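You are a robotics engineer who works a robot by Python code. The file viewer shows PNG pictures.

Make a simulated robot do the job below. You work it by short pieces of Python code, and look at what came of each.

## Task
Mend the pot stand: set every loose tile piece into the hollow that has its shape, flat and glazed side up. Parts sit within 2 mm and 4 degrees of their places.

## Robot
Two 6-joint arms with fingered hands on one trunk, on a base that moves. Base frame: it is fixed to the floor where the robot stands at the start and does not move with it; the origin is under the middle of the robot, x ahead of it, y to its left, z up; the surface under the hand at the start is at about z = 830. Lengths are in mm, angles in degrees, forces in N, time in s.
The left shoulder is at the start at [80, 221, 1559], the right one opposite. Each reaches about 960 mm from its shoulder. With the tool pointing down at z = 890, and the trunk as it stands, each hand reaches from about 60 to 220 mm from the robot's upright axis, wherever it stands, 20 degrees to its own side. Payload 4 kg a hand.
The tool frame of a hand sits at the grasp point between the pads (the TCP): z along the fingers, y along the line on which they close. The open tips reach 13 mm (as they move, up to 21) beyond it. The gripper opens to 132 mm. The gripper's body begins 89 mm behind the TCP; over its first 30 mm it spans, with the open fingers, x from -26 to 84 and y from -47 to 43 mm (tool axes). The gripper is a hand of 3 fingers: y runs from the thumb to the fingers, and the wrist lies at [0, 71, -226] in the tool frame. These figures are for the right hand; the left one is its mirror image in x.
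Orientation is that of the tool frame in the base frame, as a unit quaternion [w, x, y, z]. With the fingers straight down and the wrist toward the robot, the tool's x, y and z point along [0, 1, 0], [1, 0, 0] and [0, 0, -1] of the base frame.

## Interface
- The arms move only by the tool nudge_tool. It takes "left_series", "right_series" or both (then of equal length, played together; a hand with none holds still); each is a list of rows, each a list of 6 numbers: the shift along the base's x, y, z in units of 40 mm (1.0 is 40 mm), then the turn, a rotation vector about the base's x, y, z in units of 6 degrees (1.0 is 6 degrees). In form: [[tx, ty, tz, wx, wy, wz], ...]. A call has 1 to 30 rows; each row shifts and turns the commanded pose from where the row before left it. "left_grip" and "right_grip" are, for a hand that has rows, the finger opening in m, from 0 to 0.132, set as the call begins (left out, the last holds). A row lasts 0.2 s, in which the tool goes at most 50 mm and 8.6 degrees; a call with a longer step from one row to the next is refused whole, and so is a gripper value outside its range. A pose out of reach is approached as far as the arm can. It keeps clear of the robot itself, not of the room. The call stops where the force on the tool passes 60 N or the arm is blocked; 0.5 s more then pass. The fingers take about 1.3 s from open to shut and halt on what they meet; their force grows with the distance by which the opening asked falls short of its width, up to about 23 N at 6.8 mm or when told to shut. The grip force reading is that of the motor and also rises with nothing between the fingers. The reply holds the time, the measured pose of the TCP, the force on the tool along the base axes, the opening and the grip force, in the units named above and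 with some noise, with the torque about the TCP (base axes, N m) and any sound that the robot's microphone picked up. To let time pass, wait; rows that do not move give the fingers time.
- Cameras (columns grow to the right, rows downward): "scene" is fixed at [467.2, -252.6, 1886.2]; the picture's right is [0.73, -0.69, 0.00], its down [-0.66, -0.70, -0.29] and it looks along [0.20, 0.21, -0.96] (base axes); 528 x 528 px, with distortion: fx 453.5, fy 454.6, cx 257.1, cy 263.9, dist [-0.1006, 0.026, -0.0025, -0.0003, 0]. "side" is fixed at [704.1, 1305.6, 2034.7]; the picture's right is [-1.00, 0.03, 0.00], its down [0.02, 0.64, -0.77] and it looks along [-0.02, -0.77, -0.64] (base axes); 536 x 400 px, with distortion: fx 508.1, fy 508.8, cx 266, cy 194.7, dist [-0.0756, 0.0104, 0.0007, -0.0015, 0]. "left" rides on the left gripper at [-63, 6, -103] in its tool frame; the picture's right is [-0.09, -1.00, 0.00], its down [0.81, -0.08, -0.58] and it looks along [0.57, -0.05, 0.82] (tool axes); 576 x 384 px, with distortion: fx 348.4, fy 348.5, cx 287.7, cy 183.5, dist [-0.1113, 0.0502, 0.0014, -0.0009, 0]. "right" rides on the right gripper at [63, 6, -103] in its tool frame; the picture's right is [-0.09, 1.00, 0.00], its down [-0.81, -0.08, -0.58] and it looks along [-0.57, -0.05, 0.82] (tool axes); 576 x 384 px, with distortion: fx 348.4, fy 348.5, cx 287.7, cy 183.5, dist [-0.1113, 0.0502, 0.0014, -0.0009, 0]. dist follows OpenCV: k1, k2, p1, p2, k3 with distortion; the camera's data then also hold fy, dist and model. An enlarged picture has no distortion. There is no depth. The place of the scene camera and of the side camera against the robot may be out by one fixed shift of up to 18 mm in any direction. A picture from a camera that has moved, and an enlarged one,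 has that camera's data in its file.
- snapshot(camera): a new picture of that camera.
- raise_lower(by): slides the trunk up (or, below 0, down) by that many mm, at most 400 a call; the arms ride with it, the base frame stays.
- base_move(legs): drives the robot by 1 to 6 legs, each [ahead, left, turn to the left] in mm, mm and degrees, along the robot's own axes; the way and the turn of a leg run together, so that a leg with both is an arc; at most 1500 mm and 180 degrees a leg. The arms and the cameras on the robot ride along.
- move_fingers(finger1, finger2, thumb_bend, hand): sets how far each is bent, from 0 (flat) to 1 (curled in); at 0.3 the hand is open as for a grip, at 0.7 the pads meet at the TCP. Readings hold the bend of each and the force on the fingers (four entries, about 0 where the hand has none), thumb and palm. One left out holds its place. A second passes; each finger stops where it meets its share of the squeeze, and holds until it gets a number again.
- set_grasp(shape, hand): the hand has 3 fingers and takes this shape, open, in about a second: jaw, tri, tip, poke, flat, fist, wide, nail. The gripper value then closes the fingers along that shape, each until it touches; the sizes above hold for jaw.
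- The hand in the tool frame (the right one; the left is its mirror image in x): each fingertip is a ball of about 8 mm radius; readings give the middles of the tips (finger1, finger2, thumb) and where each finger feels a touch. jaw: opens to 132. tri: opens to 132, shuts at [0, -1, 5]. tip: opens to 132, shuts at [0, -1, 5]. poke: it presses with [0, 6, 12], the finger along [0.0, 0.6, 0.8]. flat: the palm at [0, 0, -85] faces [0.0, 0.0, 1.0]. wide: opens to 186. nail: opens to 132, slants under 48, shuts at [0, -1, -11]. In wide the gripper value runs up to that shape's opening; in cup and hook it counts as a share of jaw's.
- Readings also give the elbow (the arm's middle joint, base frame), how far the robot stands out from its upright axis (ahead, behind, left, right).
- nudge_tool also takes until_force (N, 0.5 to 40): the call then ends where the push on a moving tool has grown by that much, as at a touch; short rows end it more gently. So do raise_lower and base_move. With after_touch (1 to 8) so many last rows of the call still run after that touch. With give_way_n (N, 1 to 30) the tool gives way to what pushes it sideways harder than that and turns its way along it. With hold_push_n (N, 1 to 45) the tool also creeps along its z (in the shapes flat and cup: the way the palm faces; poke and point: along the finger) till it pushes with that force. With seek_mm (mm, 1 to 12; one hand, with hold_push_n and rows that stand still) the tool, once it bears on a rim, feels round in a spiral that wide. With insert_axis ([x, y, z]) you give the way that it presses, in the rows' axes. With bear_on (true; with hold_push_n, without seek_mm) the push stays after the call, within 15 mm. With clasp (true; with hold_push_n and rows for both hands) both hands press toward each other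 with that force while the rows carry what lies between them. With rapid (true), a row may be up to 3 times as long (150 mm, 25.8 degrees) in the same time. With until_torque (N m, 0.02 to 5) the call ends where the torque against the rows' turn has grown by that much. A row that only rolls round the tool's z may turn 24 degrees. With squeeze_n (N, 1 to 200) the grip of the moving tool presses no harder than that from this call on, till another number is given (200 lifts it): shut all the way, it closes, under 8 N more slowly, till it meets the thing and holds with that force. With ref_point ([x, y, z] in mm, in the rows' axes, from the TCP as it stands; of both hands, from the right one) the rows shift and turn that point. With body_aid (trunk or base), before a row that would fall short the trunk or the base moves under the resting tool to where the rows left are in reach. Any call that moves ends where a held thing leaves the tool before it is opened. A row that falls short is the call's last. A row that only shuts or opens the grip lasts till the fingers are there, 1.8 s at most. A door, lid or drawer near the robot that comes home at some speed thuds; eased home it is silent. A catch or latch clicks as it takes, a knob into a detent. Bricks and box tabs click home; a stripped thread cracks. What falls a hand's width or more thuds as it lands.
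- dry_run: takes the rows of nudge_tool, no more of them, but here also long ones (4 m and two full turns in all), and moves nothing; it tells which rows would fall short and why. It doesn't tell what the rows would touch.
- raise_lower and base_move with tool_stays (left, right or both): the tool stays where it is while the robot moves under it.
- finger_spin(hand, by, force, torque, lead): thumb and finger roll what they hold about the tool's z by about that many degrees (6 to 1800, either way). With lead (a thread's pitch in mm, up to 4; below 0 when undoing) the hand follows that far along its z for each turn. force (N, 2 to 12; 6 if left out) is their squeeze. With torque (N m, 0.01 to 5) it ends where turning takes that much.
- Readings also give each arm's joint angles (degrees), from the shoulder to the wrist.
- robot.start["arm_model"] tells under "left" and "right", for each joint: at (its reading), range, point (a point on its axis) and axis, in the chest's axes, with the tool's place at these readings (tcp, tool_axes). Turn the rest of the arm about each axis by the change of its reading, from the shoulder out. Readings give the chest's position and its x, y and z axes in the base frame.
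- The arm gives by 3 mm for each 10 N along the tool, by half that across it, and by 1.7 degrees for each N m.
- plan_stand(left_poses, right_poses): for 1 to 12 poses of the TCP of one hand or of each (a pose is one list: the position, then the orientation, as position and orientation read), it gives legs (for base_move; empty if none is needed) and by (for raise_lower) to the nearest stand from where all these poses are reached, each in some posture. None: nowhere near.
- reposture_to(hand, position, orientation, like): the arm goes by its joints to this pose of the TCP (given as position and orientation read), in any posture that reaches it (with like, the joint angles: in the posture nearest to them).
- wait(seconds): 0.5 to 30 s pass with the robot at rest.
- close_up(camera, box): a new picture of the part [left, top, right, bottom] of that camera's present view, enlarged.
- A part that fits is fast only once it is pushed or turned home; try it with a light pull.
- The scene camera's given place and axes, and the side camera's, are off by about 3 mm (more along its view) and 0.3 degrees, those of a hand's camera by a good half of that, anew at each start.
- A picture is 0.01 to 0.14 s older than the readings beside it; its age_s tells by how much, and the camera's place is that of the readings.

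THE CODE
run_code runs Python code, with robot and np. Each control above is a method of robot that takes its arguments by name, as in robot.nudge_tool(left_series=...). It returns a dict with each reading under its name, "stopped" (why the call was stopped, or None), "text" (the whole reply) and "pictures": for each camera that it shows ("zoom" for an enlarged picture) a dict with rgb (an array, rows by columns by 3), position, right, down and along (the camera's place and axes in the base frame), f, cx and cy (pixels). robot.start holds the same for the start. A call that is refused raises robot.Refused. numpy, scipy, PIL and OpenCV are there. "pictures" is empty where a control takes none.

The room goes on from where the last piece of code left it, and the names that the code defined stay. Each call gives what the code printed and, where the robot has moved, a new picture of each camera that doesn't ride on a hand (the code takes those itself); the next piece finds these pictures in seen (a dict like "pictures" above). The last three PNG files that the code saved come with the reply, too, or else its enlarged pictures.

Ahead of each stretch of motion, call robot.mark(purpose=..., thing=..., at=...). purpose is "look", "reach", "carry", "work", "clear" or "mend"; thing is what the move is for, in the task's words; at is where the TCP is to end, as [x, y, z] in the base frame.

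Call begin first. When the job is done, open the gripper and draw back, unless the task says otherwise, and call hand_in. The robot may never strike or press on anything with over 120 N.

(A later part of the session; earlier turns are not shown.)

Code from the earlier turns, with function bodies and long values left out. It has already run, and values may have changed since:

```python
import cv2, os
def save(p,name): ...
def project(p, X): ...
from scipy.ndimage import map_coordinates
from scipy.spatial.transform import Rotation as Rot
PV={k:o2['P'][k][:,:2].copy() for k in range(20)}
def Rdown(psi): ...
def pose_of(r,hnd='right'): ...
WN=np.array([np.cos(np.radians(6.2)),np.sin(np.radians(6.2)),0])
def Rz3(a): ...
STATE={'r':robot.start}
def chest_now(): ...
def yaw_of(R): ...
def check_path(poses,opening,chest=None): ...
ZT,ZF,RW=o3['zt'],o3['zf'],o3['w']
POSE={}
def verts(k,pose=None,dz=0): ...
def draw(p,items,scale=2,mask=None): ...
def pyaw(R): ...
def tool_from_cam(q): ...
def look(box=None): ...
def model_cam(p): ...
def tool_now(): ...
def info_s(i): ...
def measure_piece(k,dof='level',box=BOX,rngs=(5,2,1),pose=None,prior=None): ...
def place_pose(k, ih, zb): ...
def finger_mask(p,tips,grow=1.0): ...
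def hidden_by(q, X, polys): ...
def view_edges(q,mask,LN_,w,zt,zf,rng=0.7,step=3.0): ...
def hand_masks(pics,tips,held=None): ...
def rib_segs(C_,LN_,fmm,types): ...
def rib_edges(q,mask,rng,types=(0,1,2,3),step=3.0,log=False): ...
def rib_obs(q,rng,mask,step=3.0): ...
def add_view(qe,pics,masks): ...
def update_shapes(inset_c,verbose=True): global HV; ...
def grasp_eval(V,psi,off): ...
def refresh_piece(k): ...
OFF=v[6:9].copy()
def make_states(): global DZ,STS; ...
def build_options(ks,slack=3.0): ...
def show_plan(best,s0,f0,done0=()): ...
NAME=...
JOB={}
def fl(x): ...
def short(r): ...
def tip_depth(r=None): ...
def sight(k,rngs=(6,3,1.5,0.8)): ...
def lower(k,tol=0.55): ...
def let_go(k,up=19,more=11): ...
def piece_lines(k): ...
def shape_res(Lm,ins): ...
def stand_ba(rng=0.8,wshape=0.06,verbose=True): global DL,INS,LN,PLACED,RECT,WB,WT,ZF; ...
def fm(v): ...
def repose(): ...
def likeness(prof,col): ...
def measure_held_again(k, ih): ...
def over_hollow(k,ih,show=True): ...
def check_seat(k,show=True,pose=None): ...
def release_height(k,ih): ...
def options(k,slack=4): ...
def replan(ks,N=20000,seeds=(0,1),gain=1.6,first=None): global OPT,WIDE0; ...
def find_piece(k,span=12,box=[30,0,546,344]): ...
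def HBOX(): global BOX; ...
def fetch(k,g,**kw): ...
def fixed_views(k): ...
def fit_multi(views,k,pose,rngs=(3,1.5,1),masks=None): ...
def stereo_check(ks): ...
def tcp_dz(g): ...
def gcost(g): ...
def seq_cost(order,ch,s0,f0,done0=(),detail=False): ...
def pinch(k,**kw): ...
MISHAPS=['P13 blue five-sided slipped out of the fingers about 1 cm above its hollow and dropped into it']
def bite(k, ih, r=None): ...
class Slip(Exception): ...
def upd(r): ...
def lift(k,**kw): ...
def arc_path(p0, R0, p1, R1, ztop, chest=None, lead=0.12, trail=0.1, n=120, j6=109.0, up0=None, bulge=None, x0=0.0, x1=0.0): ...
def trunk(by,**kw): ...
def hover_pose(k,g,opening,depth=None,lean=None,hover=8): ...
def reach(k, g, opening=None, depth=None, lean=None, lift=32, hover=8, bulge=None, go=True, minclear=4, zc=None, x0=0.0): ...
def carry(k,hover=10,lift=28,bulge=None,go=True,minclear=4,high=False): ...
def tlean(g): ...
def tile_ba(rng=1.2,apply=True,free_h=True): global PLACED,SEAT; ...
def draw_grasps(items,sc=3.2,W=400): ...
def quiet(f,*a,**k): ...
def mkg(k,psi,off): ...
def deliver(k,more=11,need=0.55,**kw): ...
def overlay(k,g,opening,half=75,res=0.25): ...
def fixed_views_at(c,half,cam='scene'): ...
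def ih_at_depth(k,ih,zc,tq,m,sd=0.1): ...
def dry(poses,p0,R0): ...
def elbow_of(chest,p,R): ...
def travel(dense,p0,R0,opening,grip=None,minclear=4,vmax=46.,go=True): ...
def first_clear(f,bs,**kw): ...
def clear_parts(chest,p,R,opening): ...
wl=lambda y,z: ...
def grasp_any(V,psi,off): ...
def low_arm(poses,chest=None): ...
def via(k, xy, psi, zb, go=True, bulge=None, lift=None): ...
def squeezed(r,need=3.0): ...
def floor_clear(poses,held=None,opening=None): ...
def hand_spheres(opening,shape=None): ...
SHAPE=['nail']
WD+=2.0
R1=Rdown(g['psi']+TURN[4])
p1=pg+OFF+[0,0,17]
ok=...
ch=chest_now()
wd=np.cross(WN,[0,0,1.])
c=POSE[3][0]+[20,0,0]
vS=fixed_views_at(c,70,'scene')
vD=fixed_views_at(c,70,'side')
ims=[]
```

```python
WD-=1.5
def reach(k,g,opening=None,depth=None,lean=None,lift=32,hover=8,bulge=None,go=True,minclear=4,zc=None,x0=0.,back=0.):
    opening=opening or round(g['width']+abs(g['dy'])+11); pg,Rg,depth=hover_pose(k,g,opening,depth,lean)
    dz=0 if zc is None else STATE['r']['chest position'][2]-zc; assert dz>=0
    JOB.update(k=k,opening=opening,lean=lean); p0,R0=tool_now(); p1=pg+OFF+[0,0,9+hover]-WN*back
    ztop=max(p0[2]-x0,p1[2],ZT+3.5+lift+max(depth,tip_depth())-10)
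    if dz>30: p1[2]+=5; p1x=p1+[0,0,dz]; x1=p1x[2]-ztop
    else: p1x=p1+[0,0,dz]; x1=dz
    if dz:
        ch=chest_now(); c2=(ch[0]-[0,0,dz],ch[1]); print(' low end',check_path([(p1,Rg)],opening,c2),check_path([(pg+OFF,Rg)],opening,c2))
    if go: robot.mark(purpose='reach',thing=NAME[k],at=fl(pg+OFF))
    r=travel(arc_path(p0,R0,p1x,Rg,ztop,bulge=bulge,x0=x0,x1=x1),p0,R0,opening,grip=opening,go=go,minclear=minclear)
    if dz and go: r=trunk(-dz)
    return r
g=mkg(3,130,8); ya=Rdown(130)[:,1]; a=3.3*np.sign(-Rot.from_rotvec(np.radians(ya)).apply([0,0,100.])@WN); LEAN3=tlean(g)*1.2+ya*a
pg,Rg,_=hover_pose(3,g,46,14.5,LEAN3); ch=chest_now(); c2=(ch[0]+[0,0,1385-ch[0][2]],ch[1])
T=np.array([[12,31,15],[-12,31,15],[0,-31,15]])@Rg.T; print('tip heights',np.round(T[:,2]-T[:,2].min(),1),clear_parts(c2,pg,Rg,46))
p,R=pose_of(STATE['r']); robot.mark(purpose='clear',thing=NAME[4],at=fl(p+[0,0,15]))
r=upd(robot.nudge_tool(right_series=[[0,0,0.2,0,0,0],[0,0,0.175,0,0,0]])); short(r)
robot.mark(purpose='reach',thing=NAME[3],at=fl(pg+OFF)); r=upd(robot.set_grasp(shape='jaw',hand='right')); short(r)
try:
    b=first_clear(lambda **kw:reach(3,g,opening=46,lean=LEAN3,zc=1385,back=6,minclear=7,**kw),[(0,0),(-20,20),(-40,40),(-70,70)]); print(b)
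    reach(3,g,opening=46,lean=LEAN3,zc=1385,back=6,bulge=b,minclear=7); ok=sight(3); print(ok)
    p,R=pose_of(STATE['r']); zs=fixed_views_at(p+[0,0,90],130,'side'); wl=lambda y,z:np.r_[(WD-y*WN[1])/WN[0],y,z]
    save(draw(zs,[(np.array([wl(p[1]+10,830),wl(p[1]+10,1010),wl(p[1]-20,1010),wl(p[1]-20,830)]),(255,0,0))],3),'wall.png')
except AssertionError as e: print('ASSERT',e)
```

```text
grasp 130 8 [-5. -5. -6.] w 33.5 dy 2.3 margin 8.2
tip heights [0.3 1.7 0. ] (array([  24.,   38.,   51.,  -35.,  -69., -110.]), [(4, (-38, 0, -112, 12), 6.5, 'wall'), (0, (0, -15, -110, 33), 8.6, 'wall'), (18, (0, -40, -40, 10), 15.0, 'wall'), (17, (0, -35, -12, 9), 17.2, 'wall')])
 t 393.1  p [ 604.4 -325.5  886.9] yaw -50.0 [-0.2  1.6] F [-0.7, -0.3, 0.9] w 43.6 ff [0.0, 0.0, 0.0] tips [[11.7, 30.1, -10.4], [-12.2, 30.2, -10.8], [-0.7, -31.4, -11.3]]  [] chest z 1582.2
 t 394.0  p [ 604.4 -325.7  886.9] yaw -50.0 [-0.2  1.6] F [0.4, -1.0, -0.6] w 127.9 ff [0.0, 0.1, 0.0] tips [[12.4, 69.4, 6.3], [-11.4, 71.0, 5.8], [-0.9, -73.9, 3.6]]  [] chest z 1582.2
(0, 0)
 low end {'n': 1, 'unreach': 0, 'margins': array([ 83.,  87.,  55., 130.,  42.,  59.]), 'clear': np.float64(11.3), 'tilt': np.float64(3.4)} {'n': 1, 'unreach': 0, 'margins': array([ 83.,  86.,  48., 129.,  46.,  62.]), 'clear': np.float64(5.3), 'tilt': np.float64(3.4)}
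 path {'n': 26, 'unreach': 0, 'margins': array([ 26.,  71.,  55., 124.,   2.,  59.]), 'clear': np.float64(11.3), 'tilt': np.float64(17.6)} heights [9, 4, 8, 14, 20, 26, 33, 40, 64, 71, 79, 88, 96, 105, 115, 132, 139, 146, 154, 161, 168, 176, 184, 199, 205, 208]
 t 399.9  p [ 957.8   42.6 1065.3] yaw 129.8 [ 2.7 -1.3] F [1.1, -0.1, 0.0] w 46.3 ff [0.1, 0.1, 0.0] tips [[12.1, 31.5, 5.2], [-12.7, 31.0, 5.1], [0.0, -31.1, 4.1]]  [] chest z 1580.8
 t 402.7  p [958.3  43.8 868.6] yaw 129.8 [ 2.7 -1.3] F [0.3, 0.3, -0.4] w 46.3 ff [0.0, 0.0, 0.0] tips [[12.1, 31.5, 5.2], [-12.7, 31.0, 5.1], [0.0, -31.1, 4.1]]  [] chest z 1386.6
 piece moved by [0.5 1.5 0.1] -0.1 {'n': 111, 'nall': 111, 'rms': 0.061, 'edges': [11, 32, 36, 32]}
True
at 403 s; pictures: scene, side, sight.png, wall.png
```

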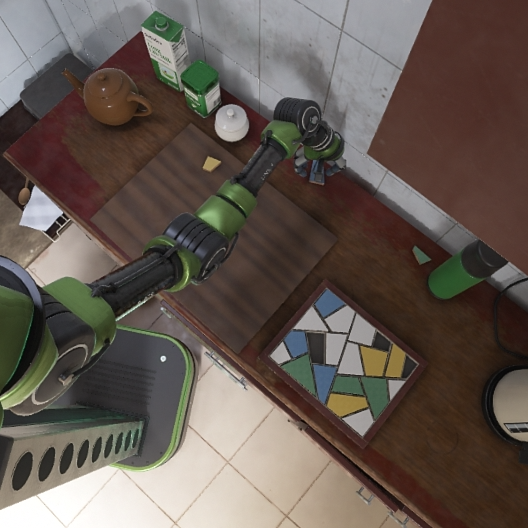

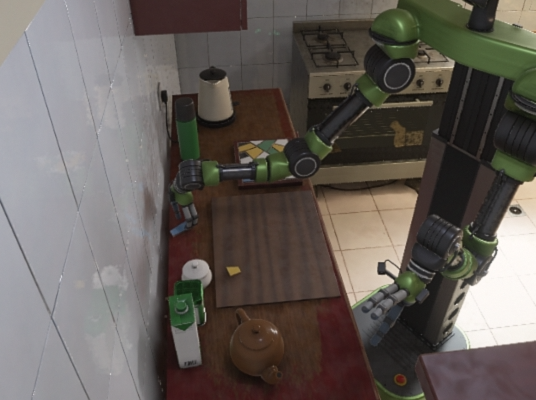

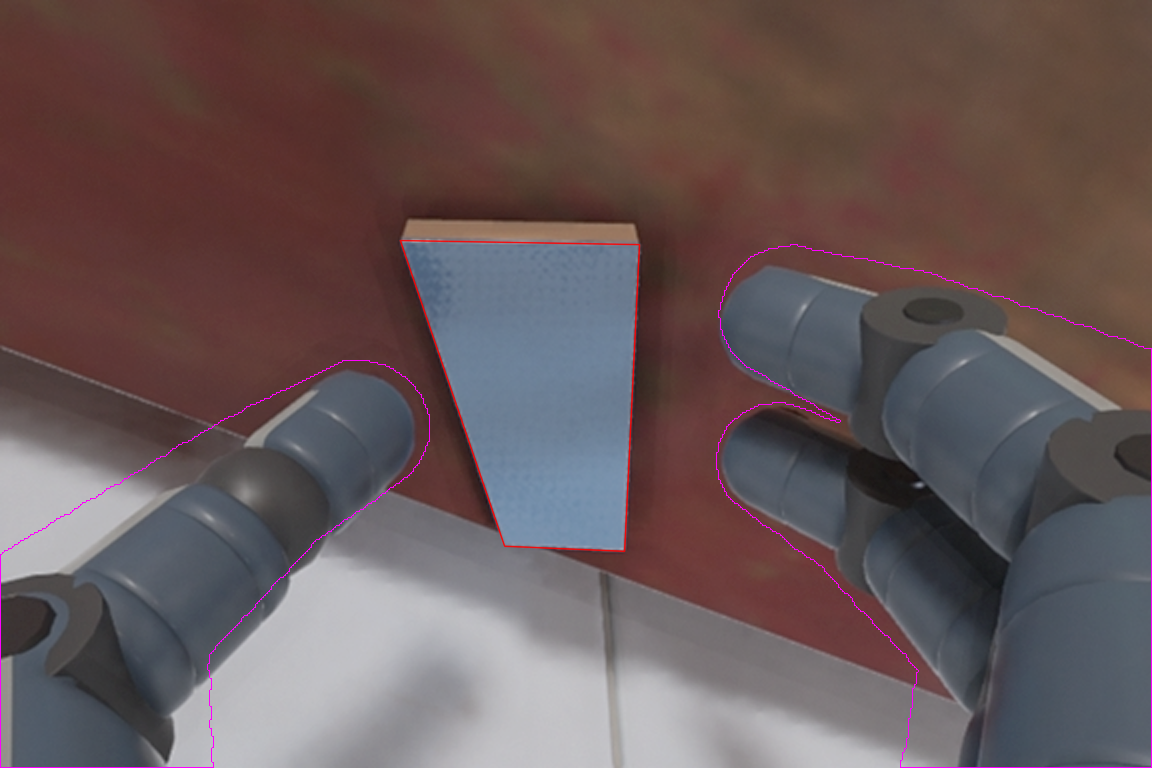

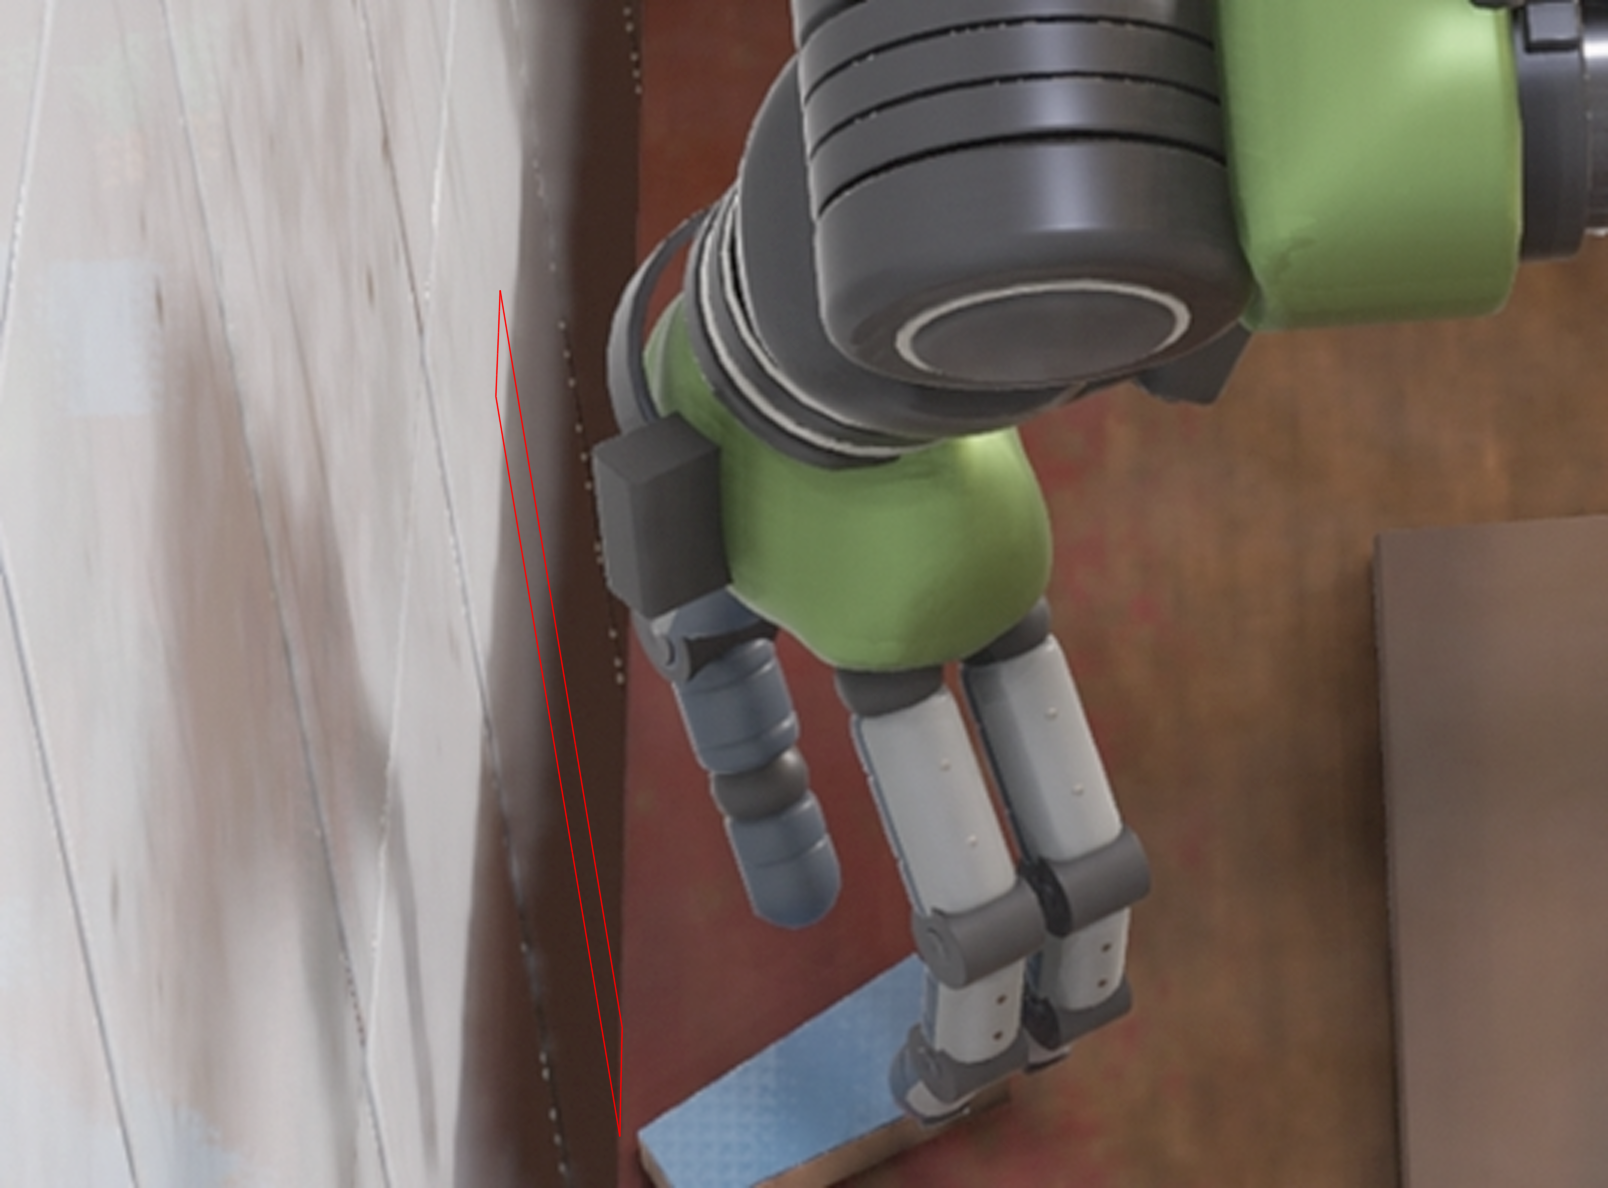

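```python
ok=pinch(3,shift=Rdown(130)[:,1]*1.0); print(ok)
if ok: ok=lift(3,side=(-5,-1)); print('lift',ok)
ch=chest_now()
for xy in ((830,-80),(800,-110),(780,-140)):
    for psi in (70,85,100):
        pv=np.r_[xy,880.]; c_=[check_path([(pv,Rdown(psi))],36,(ch[0]+[0,0,z-ch[0][2]],ch[1])) for z in (1386,1586)]
        print(xy,psi,[(c['unreach'],c['margins'][[2,4]].tolist()) for c in c_])
p1,R1=place_pose(3,JOB['ih'],ZT+11); print(yaw_of(R1),check_path([(p1+OFF,R1),(p1+OFF-[0,0,7],R1)],33,(ch[0]+[0,0,1586-ch[0][2]],ch[1])))
```

```text
down [  8.5   0.9 -24.3]
 t 405.1 STOP stopped in row 9 (right hand): the force on the tool changed by as muc p [966.2  45.9 845.8] yaw 130.3 [ 2.7 -2.2] F [0.7, 0.3, 1.2] w 46.3 ff [0.0, 0.0, 0.9] tips [[12.1, 31.5, 5.2], [-12.7, 31.0, 5.1], [0.0, -31.1, 4.1]] [None, None, [4.4, -34.9, 14.4]] [] chest z 1386.8
 t 406.5  p [966.2  45.7 845.6] yaw 130.3 [ 2.7 -2.1] F [0.0, -0.6, 0.5] w 30.1 ff [2.0, 2.1, 4.3] tips [[11.4, 23.8, 4.7], [-11.7, 21.7, 4.4], [0.1, -23.2, 3.6]] [[11.6, 18.6, 6.0], [-11.5, 15.1, 5.9], [1.2, -17.0, 6.3]] [] chest z 1386.8
grasp point in tool [ 0.41 -0.81  6.24] turn [0.5  3.31 0.65]
   {'n': 84, 'nall': 84, 'rms': 0.042, 'edges': [11, 22, 36, 15]} grip force 4.9
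True
 bite at the pinch [1.1 2.7 2.5]
 t 407.8 STOP stopped in row 2 (right hand): the held thing left the tool; the comma p [961.2  43.7 854.5] yaw 130.3 [ 2.7 -2.1] F [-0.3, 1.2, 0.1] w 22.3 ff [0.0, 0.0, 0.1] tips [[11.8, 18.2, 4.1], [-11.8, 15.4, 3.9], [-0.4, -15.6, 2.2]]  [] chest z 1386.8
Traceback (most recent call last):
  File "code141", line 2, in <module>
    if ok: ok=lift(3,side=(-5,-1)); print('lift',ok)
              ~~~~^^^^^^^^^^^^^^^^
  File "code84", line 2, in lift
    print(' bite at the pinch',bite(k,JOB['ih'])); ok=_lift0(k,**kw); b=bite(k,JOB['ih']); print(' bite',b); return ok and (STATE['r']['right_shape']!='jaw' or b.max()<3.1)
                                                      ~~~~~~^^^^^^^^
  File "code50", line 50, in lift
    r=upd(robot.nudge_tool(right_series=[[0,0,0.1,0,0,0],[side[0]/40,side[1]/40,(dz-4)/40,0,0,0]])); short(r)
  File "code81", line 12, in upd
    if r.get('stopped') and 'left the tool' in r['stopped']: short(r); raise Slip(r['stopped'])
                                                                       ^^^^^^^^^^^^^^^^^^^^^^^^
Slip: stopped in row 2 (right hand): the held thing left the tool; the commanded pose is now the measured one
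at 408 s; pictures: scene, side, held.png
```

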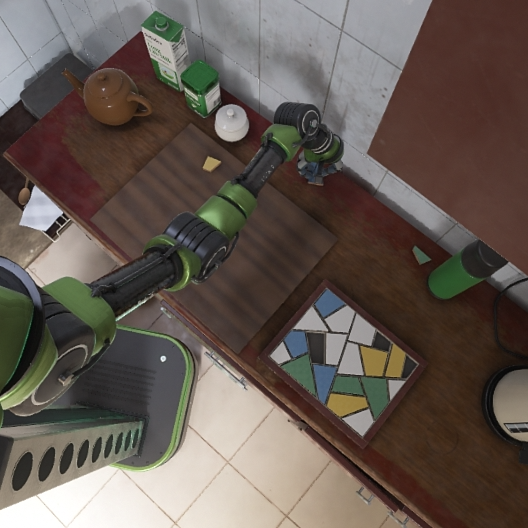

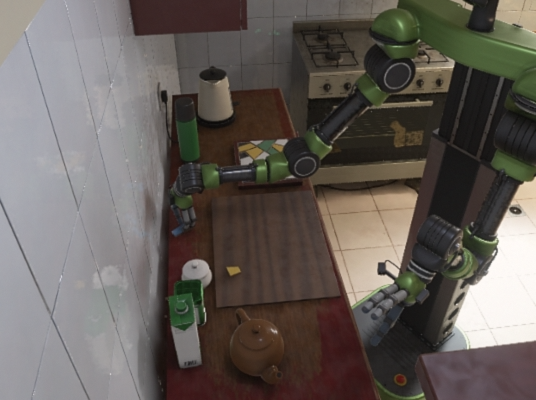

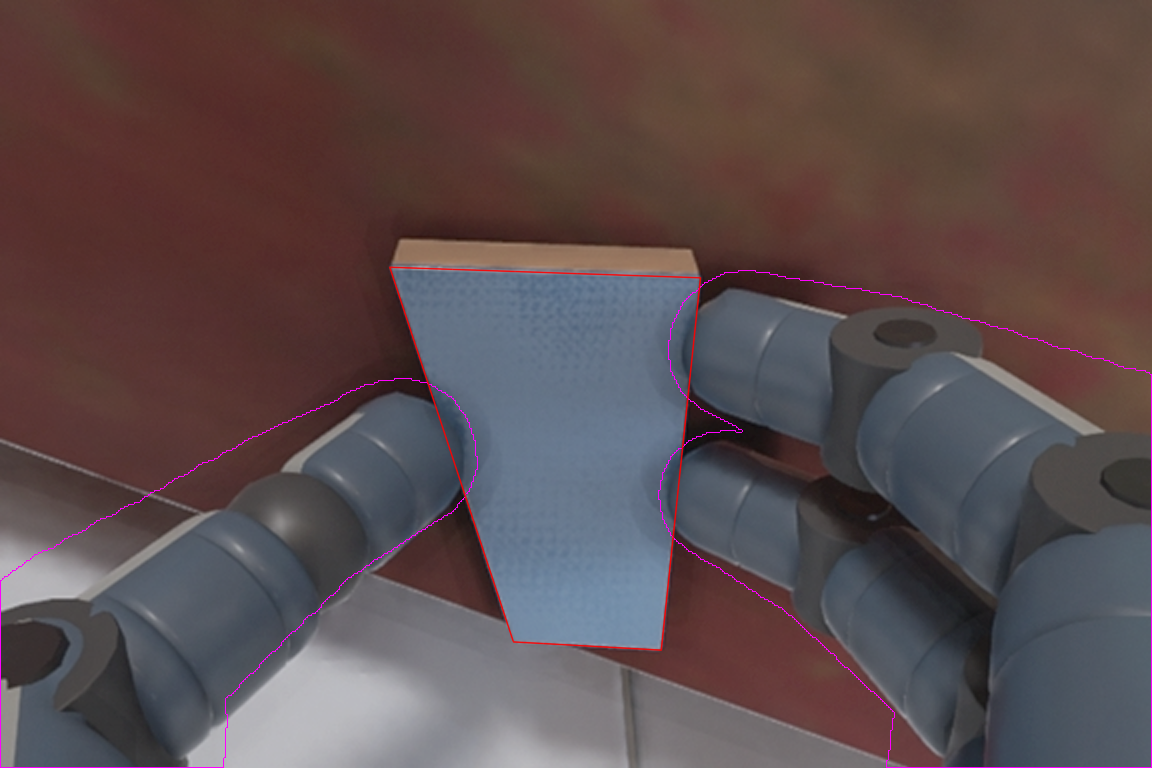

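```python
MISHAPS.append('P3 long blue slid out of the leaning pinch at lift-off (a few mm)')
STATE['r']['right_fingertips']=[[11.6,6,4.5],[-11.7,6,4.5],[0,-6,3.5]]
pic=look(); q=model_cam(pic); m=finger_mask(pic,STATE['r']['right_fingertips'],1.0)
vS=fixed_views_at(POSE[3][0],60,'scene'); vD=fixed_views_at(POSE[3][0],60,'side')
ps,cnt=fit_multi([vS,vD,q],3,POSE[3],rngs=(8,5,3,1.5,1),masks=[None,None,m]); print(np.round(ps[0]-POSE[3][0],1),np.round(np.degrees(Rot.from_matrix(ps[1]@POSE[3][1].T).as_rotvec()),1),cnt)
PS3=ps
save(draw(q,[(verts(3,ps),(255,0,0))],2,m),'h.png')
save(np.hstack([cv2.resize(draw(v,[(verts(3,ps),(255,0,0))],2),(int(600*v['rgb'].shape[1]/v['rgb'].shape[0]),600),interpolation=cv2.INTER_AREA) for v in (vS,vD)]),'f.png')
```

```text
[-2.2  1.5 -1.8] [2.  0.  3.7] [[0, 2, 2, 1], [0, 21, 0, 32], [11, 18, 18, 0]]
at 409 s; pictures: h.png, f.png
```

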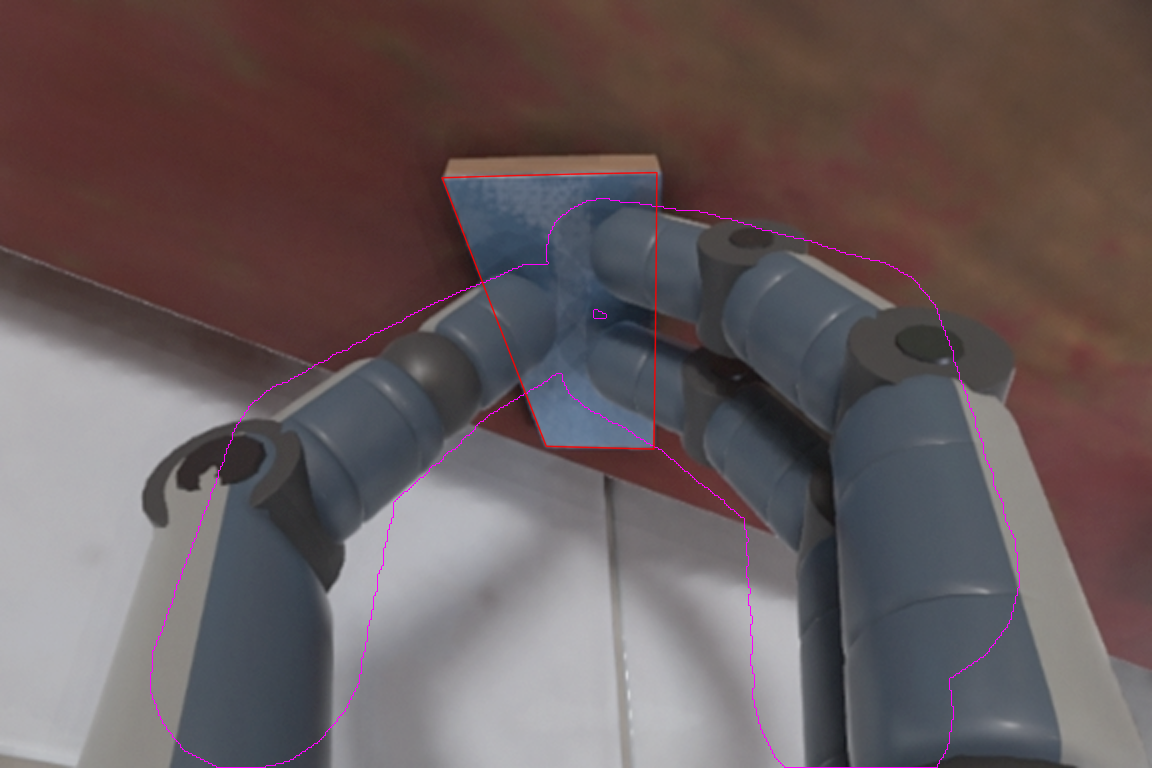

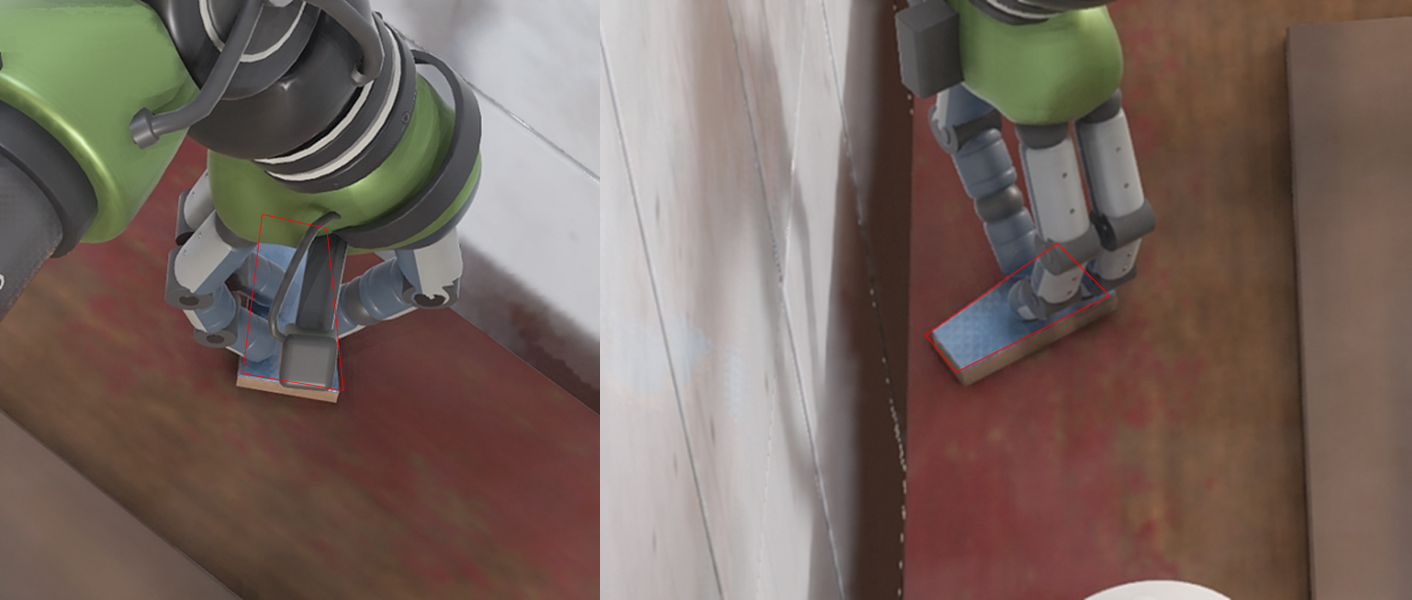

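```python
POSE[3]=(np.r_[PS3[0][:2],838.1],Rz3(pyaw(PS3[1]))); PV[3]=verts(3)[:,:2]
g=mkg(3,132,8); opening=46; pg,Rg,depth=hover_pose(3,g,opening,14.5,LEAN3); JOB.update(k=3,opening=opening,lean=LEAN3)
robot.mark(purpose='mend',thing=NAME[3],at=fl(pg+OFF))
r=upd(robot.nudge_tool(right_series=[[0,0,0.05,0,0,0],[0,0,0.025,0,0,0],[0.]*6],right_grip=opening/1000)); short(r)
ok=sight(3,rngs=(4,2,1.2,0.8)); print(ok)
```

```text
grasp 132 8 [-4. -4. -7.] w 33.5 dy 1.6 margin 8.9
 t 409.4  p [961.9  43.4 860.1] yaw 130.3 [ 2.7 -2.1] F [-0.3, 0.9, 0.1] w 44.2 ff [0.0, 0.1, 0.1] tips [[13.0, 31.1, 5.0], [-11.8, 30.9, 4.6], [0.5, -31.1, 4.1]]  [] chest z 1386.8
 piece moved by [-1.3  0.5  0.2] -0.7 {'n': 111, 'nall': 111, 'rms': 0.043, 'edges': [11, 32, 36, 32]}
True
at 409 s; pictures: scene, side, sight.png
```

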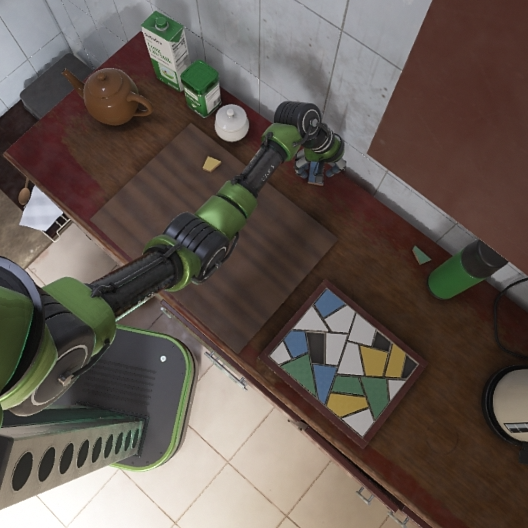

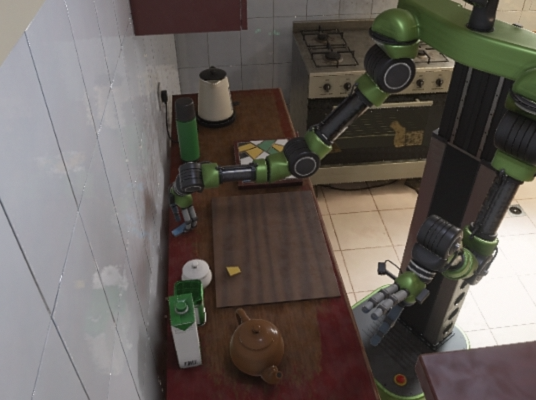

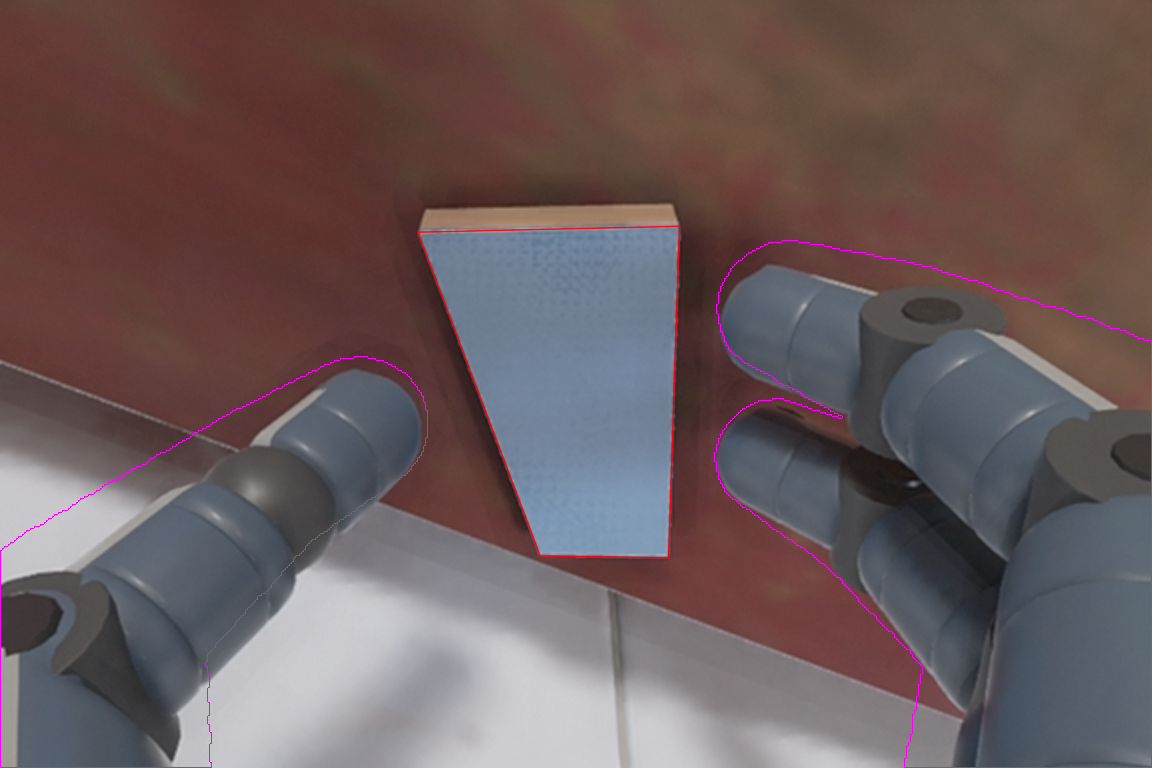

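```python
ok=pinch(3); print(ok)
if ok:
    p,R=pose_of(STATE['r']); d=-WN*42; robot.mark(purpose='work',thing=NAME[3],at=fl(p+d))
    r=upd(robot.nudge_tool(right_series=[fl(np.r_[d*f/40,0,0,0]) for f in (0.1,0.2,0.25,0.25,0.13,0.07)],hold_push_n=1.0)); short(r)
    pt,Rt=tool_from_cam(model_cam(look())); ih=JOB['ih']; ps=(Rt@ih[0]+pt,Rt@ih[1]); ps=(ps[0],Rz3(pyaw(ps[1])))
    q,m,ps,info=measure_piece(3,'level',pose=ps,box=HBOX(),rngs=(6,3,1.5,0.8)); print(np.round(ps[0],1),pyaw(ps[1])-pyaw(POSE[3][1]),info_s(info),'to wall',WD-ps[0]@WN)
    save(draw(q,[(verts(3,ps),(255,0,0))],2,m),'held.png'); PS3=ps
```

```text
down [  1.    1.2 -14.3]
 t 411.6 STOP stopped in row 8 (right hand): the force on the tool changed by as muc p [961.8  45.6 845.2] yaw 131.1 [ 2.8 -1.9] F [-0.4, 0.5, 0.3] w 45.4 ff [0.0, 0.0, 0.9] tips [[13.0, 31.1, 5.0], [-11.8, 30.9, 4.6], [-0.2, -32.0, 4.4]] [None, None, [4.8, -35.5, 13.9]] [] chest z 1386.7
 t 413.1  p [962.   45.3 845.1] yaw 131.2 [ 2.8 -1.8] F [0.9, -0.2, 1.2] w 30.2 ff [2.3, 2.3, 5.1] tips [[12.1, 22.7, 4.6], [-12.0, 21.4, 5.2], [0.0, -23.7, 4.1]] [[12.2, 17.2, 5.8], [-10.9, 15.8, 6.9], [1.0, -18.4, 6.2]] [] chest z 1386.8
grasp point in tool [-0.21 -1.07  6.23] turn [ 0.55  3.14 -1.35]
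   {'n': 82, 'nall': 82, 'rms': 0.037, 'edges': [11, 22, 36, 13]} grip force 5.2
True
 t 414.8  p [920.6  40.2 844.1] yaw 131.1 [ 2.9 -1.9] F [1.2, 0.7, 1.9] w 29.2 ff [3.5, 2.4, 5.6] tips [[12.1, 22.7, 4.6], [-12.0, 21.4, 5.2], [0.0, -23.7, 4.1]] [[13.3, 17.7, 7.6], [-11.4, 15.5, 7.5], [1.1, -18.3, 6.4]] [] chest z 1386.2
[924.4  46.8 837. ] 0.17605123366058706 {'n': 85, 'nall': 85, 'rms': 0.037, 'edges': [11, 23, 36, 15]} to wall 83.98645444521708
at 415 s; pictures: scene, side, held.png
```

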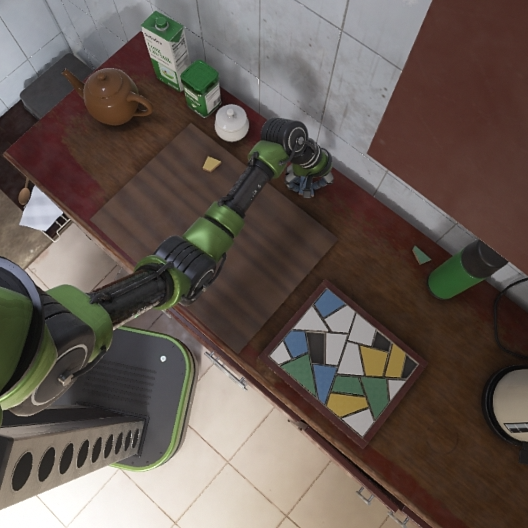

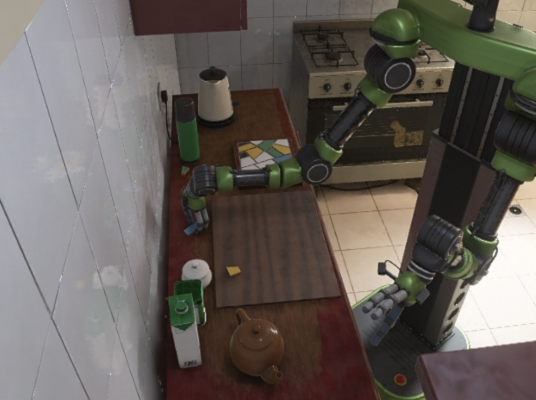

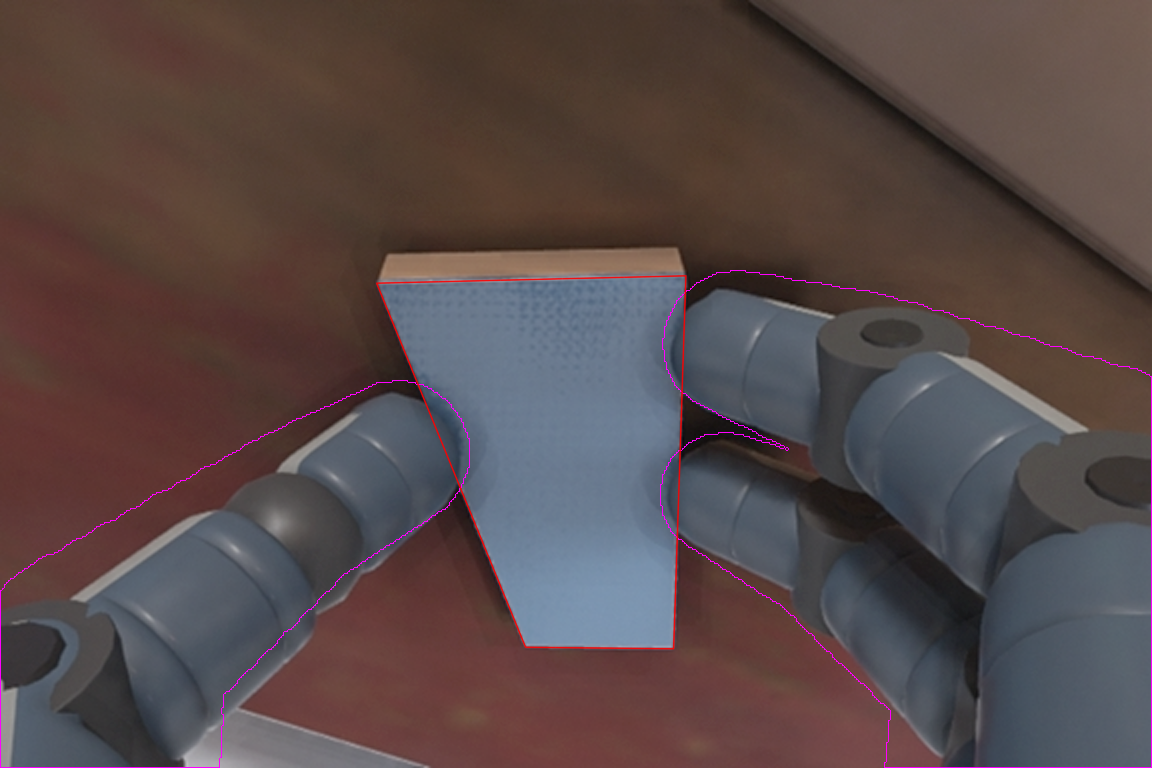

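```python
POSE[3]=(np.r_[PS3[0][:2],838.1],Rz3(pyaw(PS3[1]))); PV[3]=verts(3)[:,:2]
g=mkg(3,136,0); opening=46; pg,Rg,depth=hover_pose(3,g,opening,-1.2,None); JOB.update(k=3,opening=opening,lean=None)
p0,R0=tool_now(); p1=np.r_[pg[:2]+OFF[:2],867.]; d=p1-p0; rv=np.degrees(Rot.from_matrix(Rg@R0.T).as_rotvec())
robot.mark(purpose='mend',thing=NAME[3],at=fl(pg+OFF))
rows=[fl(np.r_[d[:2]*a/40,d[2]*b/40,rv*a/6]) for a,b in ((0,0.02),(0,0.05),(0.1,0.3),(0.45,0.4),(0.45,0.23))]
r=upd(robot.nudge_tool(right_series=rows,right_grip=0.046)); short(r)
r=upd(robot.set_grasp(shape='nail',hand='right')); short(r); SHAPE[0]='nail'
# the fingers close to the opening first, then the hand sinks to its hover
dz=pg[2]+OFF[2]+17-pose_of(r)[0][2]
r=upd(robot.nudge_tool(right_series=[[0.]*6]*4+[[0,0,float(dz*f/40),0,0,0] for f in (0.1,0.3,0.4,0.2)]+[[0.]*6],right_grip=opening/1000,until_force=3)); short(r)
ok=sight(3); print(ok)
```

```text
grasp 136 0 [-8. -8. -4.] w 31.9 dy 3.2 margin 15.3
 t 417.1  p [928.1  46.1 867.3] yaw 136.3 [ 0.2 -0.1] F [0.2, 0.0, 0.5] w 46.0 ff [0.0, 0.1, 0.0] tips [[12.4, 30.9, 5.3], [-12.3, 31.1, 5.0], [-0.3, -30.8, 4.0]]  [] chest z 1386.2
 t 418.0  p [928.   45.8 867.3] yaw 136.3 [ 0.2 -0.1] F [-0.1, -0.3, -0.6] w 128.9 ff [0.0, 0.0, 0.0] tips [[11.9, 70.1, 6.0], [-12.3, 70.2, 5.8], [0.9, -71.0, 4.9]]  [] chest z 1386.2
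 t 422.4  p [925.6  46.5 845.9] yaw 136.3 [0. 0.] F [0.4, -0.4, 0.2] w 45.5 ff [0.0, 0.1, 0.0] tips [[11.5, 31.5, -10.2], [-11.9, 30.3, -10.6], [-0.3, -32.6, -12.6]]  [] chest z 1386.2
 piece moved by [0.8 0.5 0.6] -0.2 {'n': 111, 'nall': 111, 'rms': 0.031, 'edges': [11, 32, 36, 32]}
True
at 422 s; pictures: scene, side, sight.png
```

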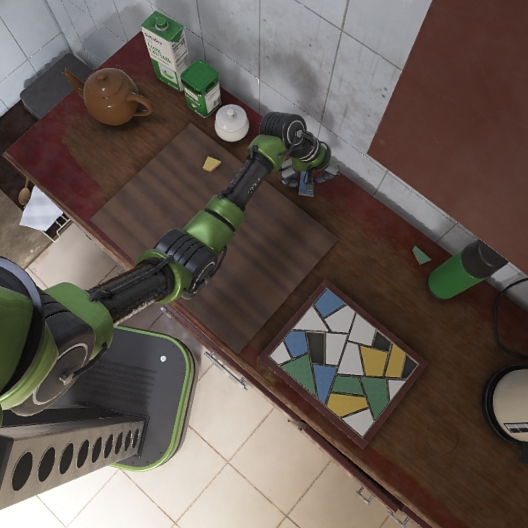

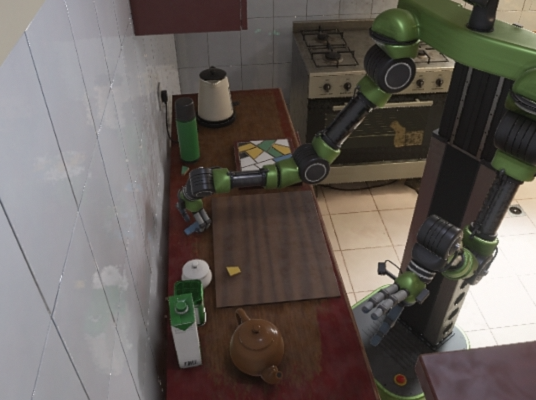

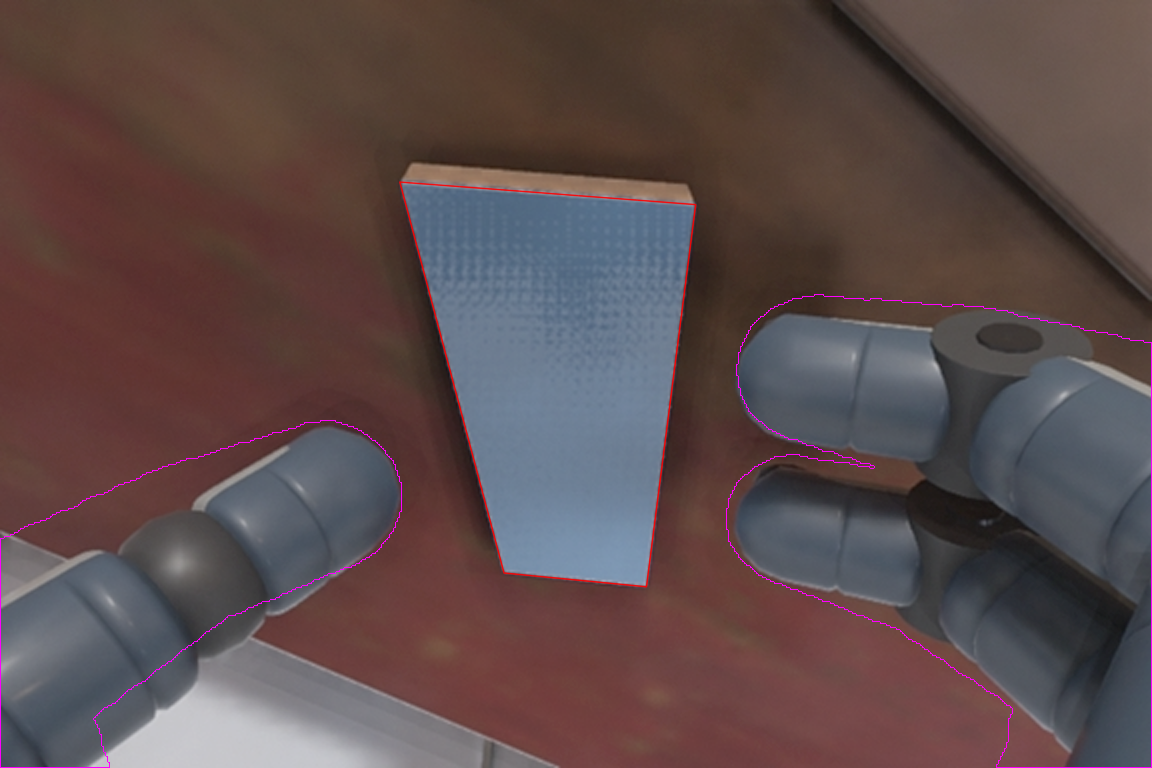

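```python
ok=pinch(3,push=3.0); print(ok)
if ok: ok=lift(3); print('lift',ok)
ch=chest_now()
for xy in ((830,-60),(800,-100),(770,-130)):
    for psi in (70,85,100):
        pv=np.r_[xy,860.]; c_=[check_path([(pv,Rdown(psi))],36,(ch[0]+[0,0,z-ch[0][2]],ch[1])) for z in (1386,1584)]
        print(xy,psi,[(c['unreach'],c['margins'][[2,4]].tolist()) for c in c_])
p1,R1=place_pose(3,JOB['ih'],ZT+11); print(yaw_of(R1),check_path([(p1+OFF,R1),(p1+OFF-[0,0,7],R1)],33,(ch[0]+[0,0,1584-ch[0][2]],ch[1])))
```

```text
down [  0.8  -0.5 -17.1]
 t 424.8 STOP stopped in row 9 (right hand): the force on the tool changed by as muc p [927.5  45.6 828.8] yaw 135.6 [ 0.  -0.1] F [0.8, -0.9, 0.9] w 45.9 ff [0.1, 0.0, 1.1] tips [[11.5, 31.5, -10.2], [-11.9, 30.3, -10.6], [-0.3, -32.6, -12.6]] [None, None, [0.5, -31.5, -0.8]] [] chest z 1386.2
 t 426.6  p [928.1  45.6 827.8] yaw 135.6 [ 0.2 -0.1] F [0.3, 0.1, 2.4] w 28.7 ff [3.1, 1.9, 6.5] tips [[12.2, 23.2, -10.3], [-12.5, 20.7, -10.6], [-0.1, -23.0, -11.9]] [[12.1, 16.3, -10.7], [-11.0, 13.0, -10.9], [1.2, -17.9, -8.7]] [] chest z 1386.2
grasp point in tool [ -0.41  -1.17 -10.47] turn [-0.17  0.   -2.37]
   {'n': 84, 'nall': 84, 'rms': 0.022, 'edges': [11, 22, 36, 15]} grip force 5.2
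True
 bite at the pinch [-0.2  0.1  1.5]
 t 427.6  p [928.   45.3 838. ] yaw 135.6 [ 0.2 -0.1] F [0.6, 0.4, -0.1] w 28.2 ff [2.7, 1.6, 4.2] tips [[12.2, 23.2, -10.3], [-12.5, 20.7, -10.6], [-0.1, -23.0, -11.9]] [[11.4, 15.5, -9.6], [-10.9, 14.9, -11.1], [0.8, -17.0, -9.3]] [] chest z 1386.2
grasp point in tool [-0.38 -1.28 -9.99] turn [-0.83 -0.55 -2.47]
   {'n': 85, 'nall': 85, 'rms': 0.027, 'edges': [11, 22, 36, 16]}
 bite [0.2 0.3 2.1]
lift True
(830, -60) 70 [(0, [72.0, 2.0]), (1, [999.0, 999.0])]
(830, -60) 85 [(0, [67.0, 10.0]), (0, [19.0, 44.0])]
(830, -60) 100 [(0, [63.0, 18.0]), (0, [34.0, 48.0])]
(800, -100) 70 [(0, [64.0, 2.0]), (0, [31.0, 34.0])]
(800, -100) 85 [(0, [60.0, 11.0]), (0, [40.0, 40.0])]
(800, -100) 100 [(0, [56.0, 19.0]), (0, [47.0, 47.0])]
(770, -130) 70 [(0, [57.0, 3.0]), (0, [45.0, 32.0])]
(770, -130) 85 [(0, [53.0, 12.0]), (0, [51.0, 39.0])]
(770, -130) 100 [(0, [50.0, 21.0]), (0, [56.0, 47.0])]
-41.42812793821287 {'n': 2, 'unreach': 0, 'margins': array([ 36.,  87.,  43., 160.,   6., 166.]), 'clear': np.float64(191.1), 'tilt': np.float64(1.0)}
at 428 s; pictures: scene, side, held.png
```

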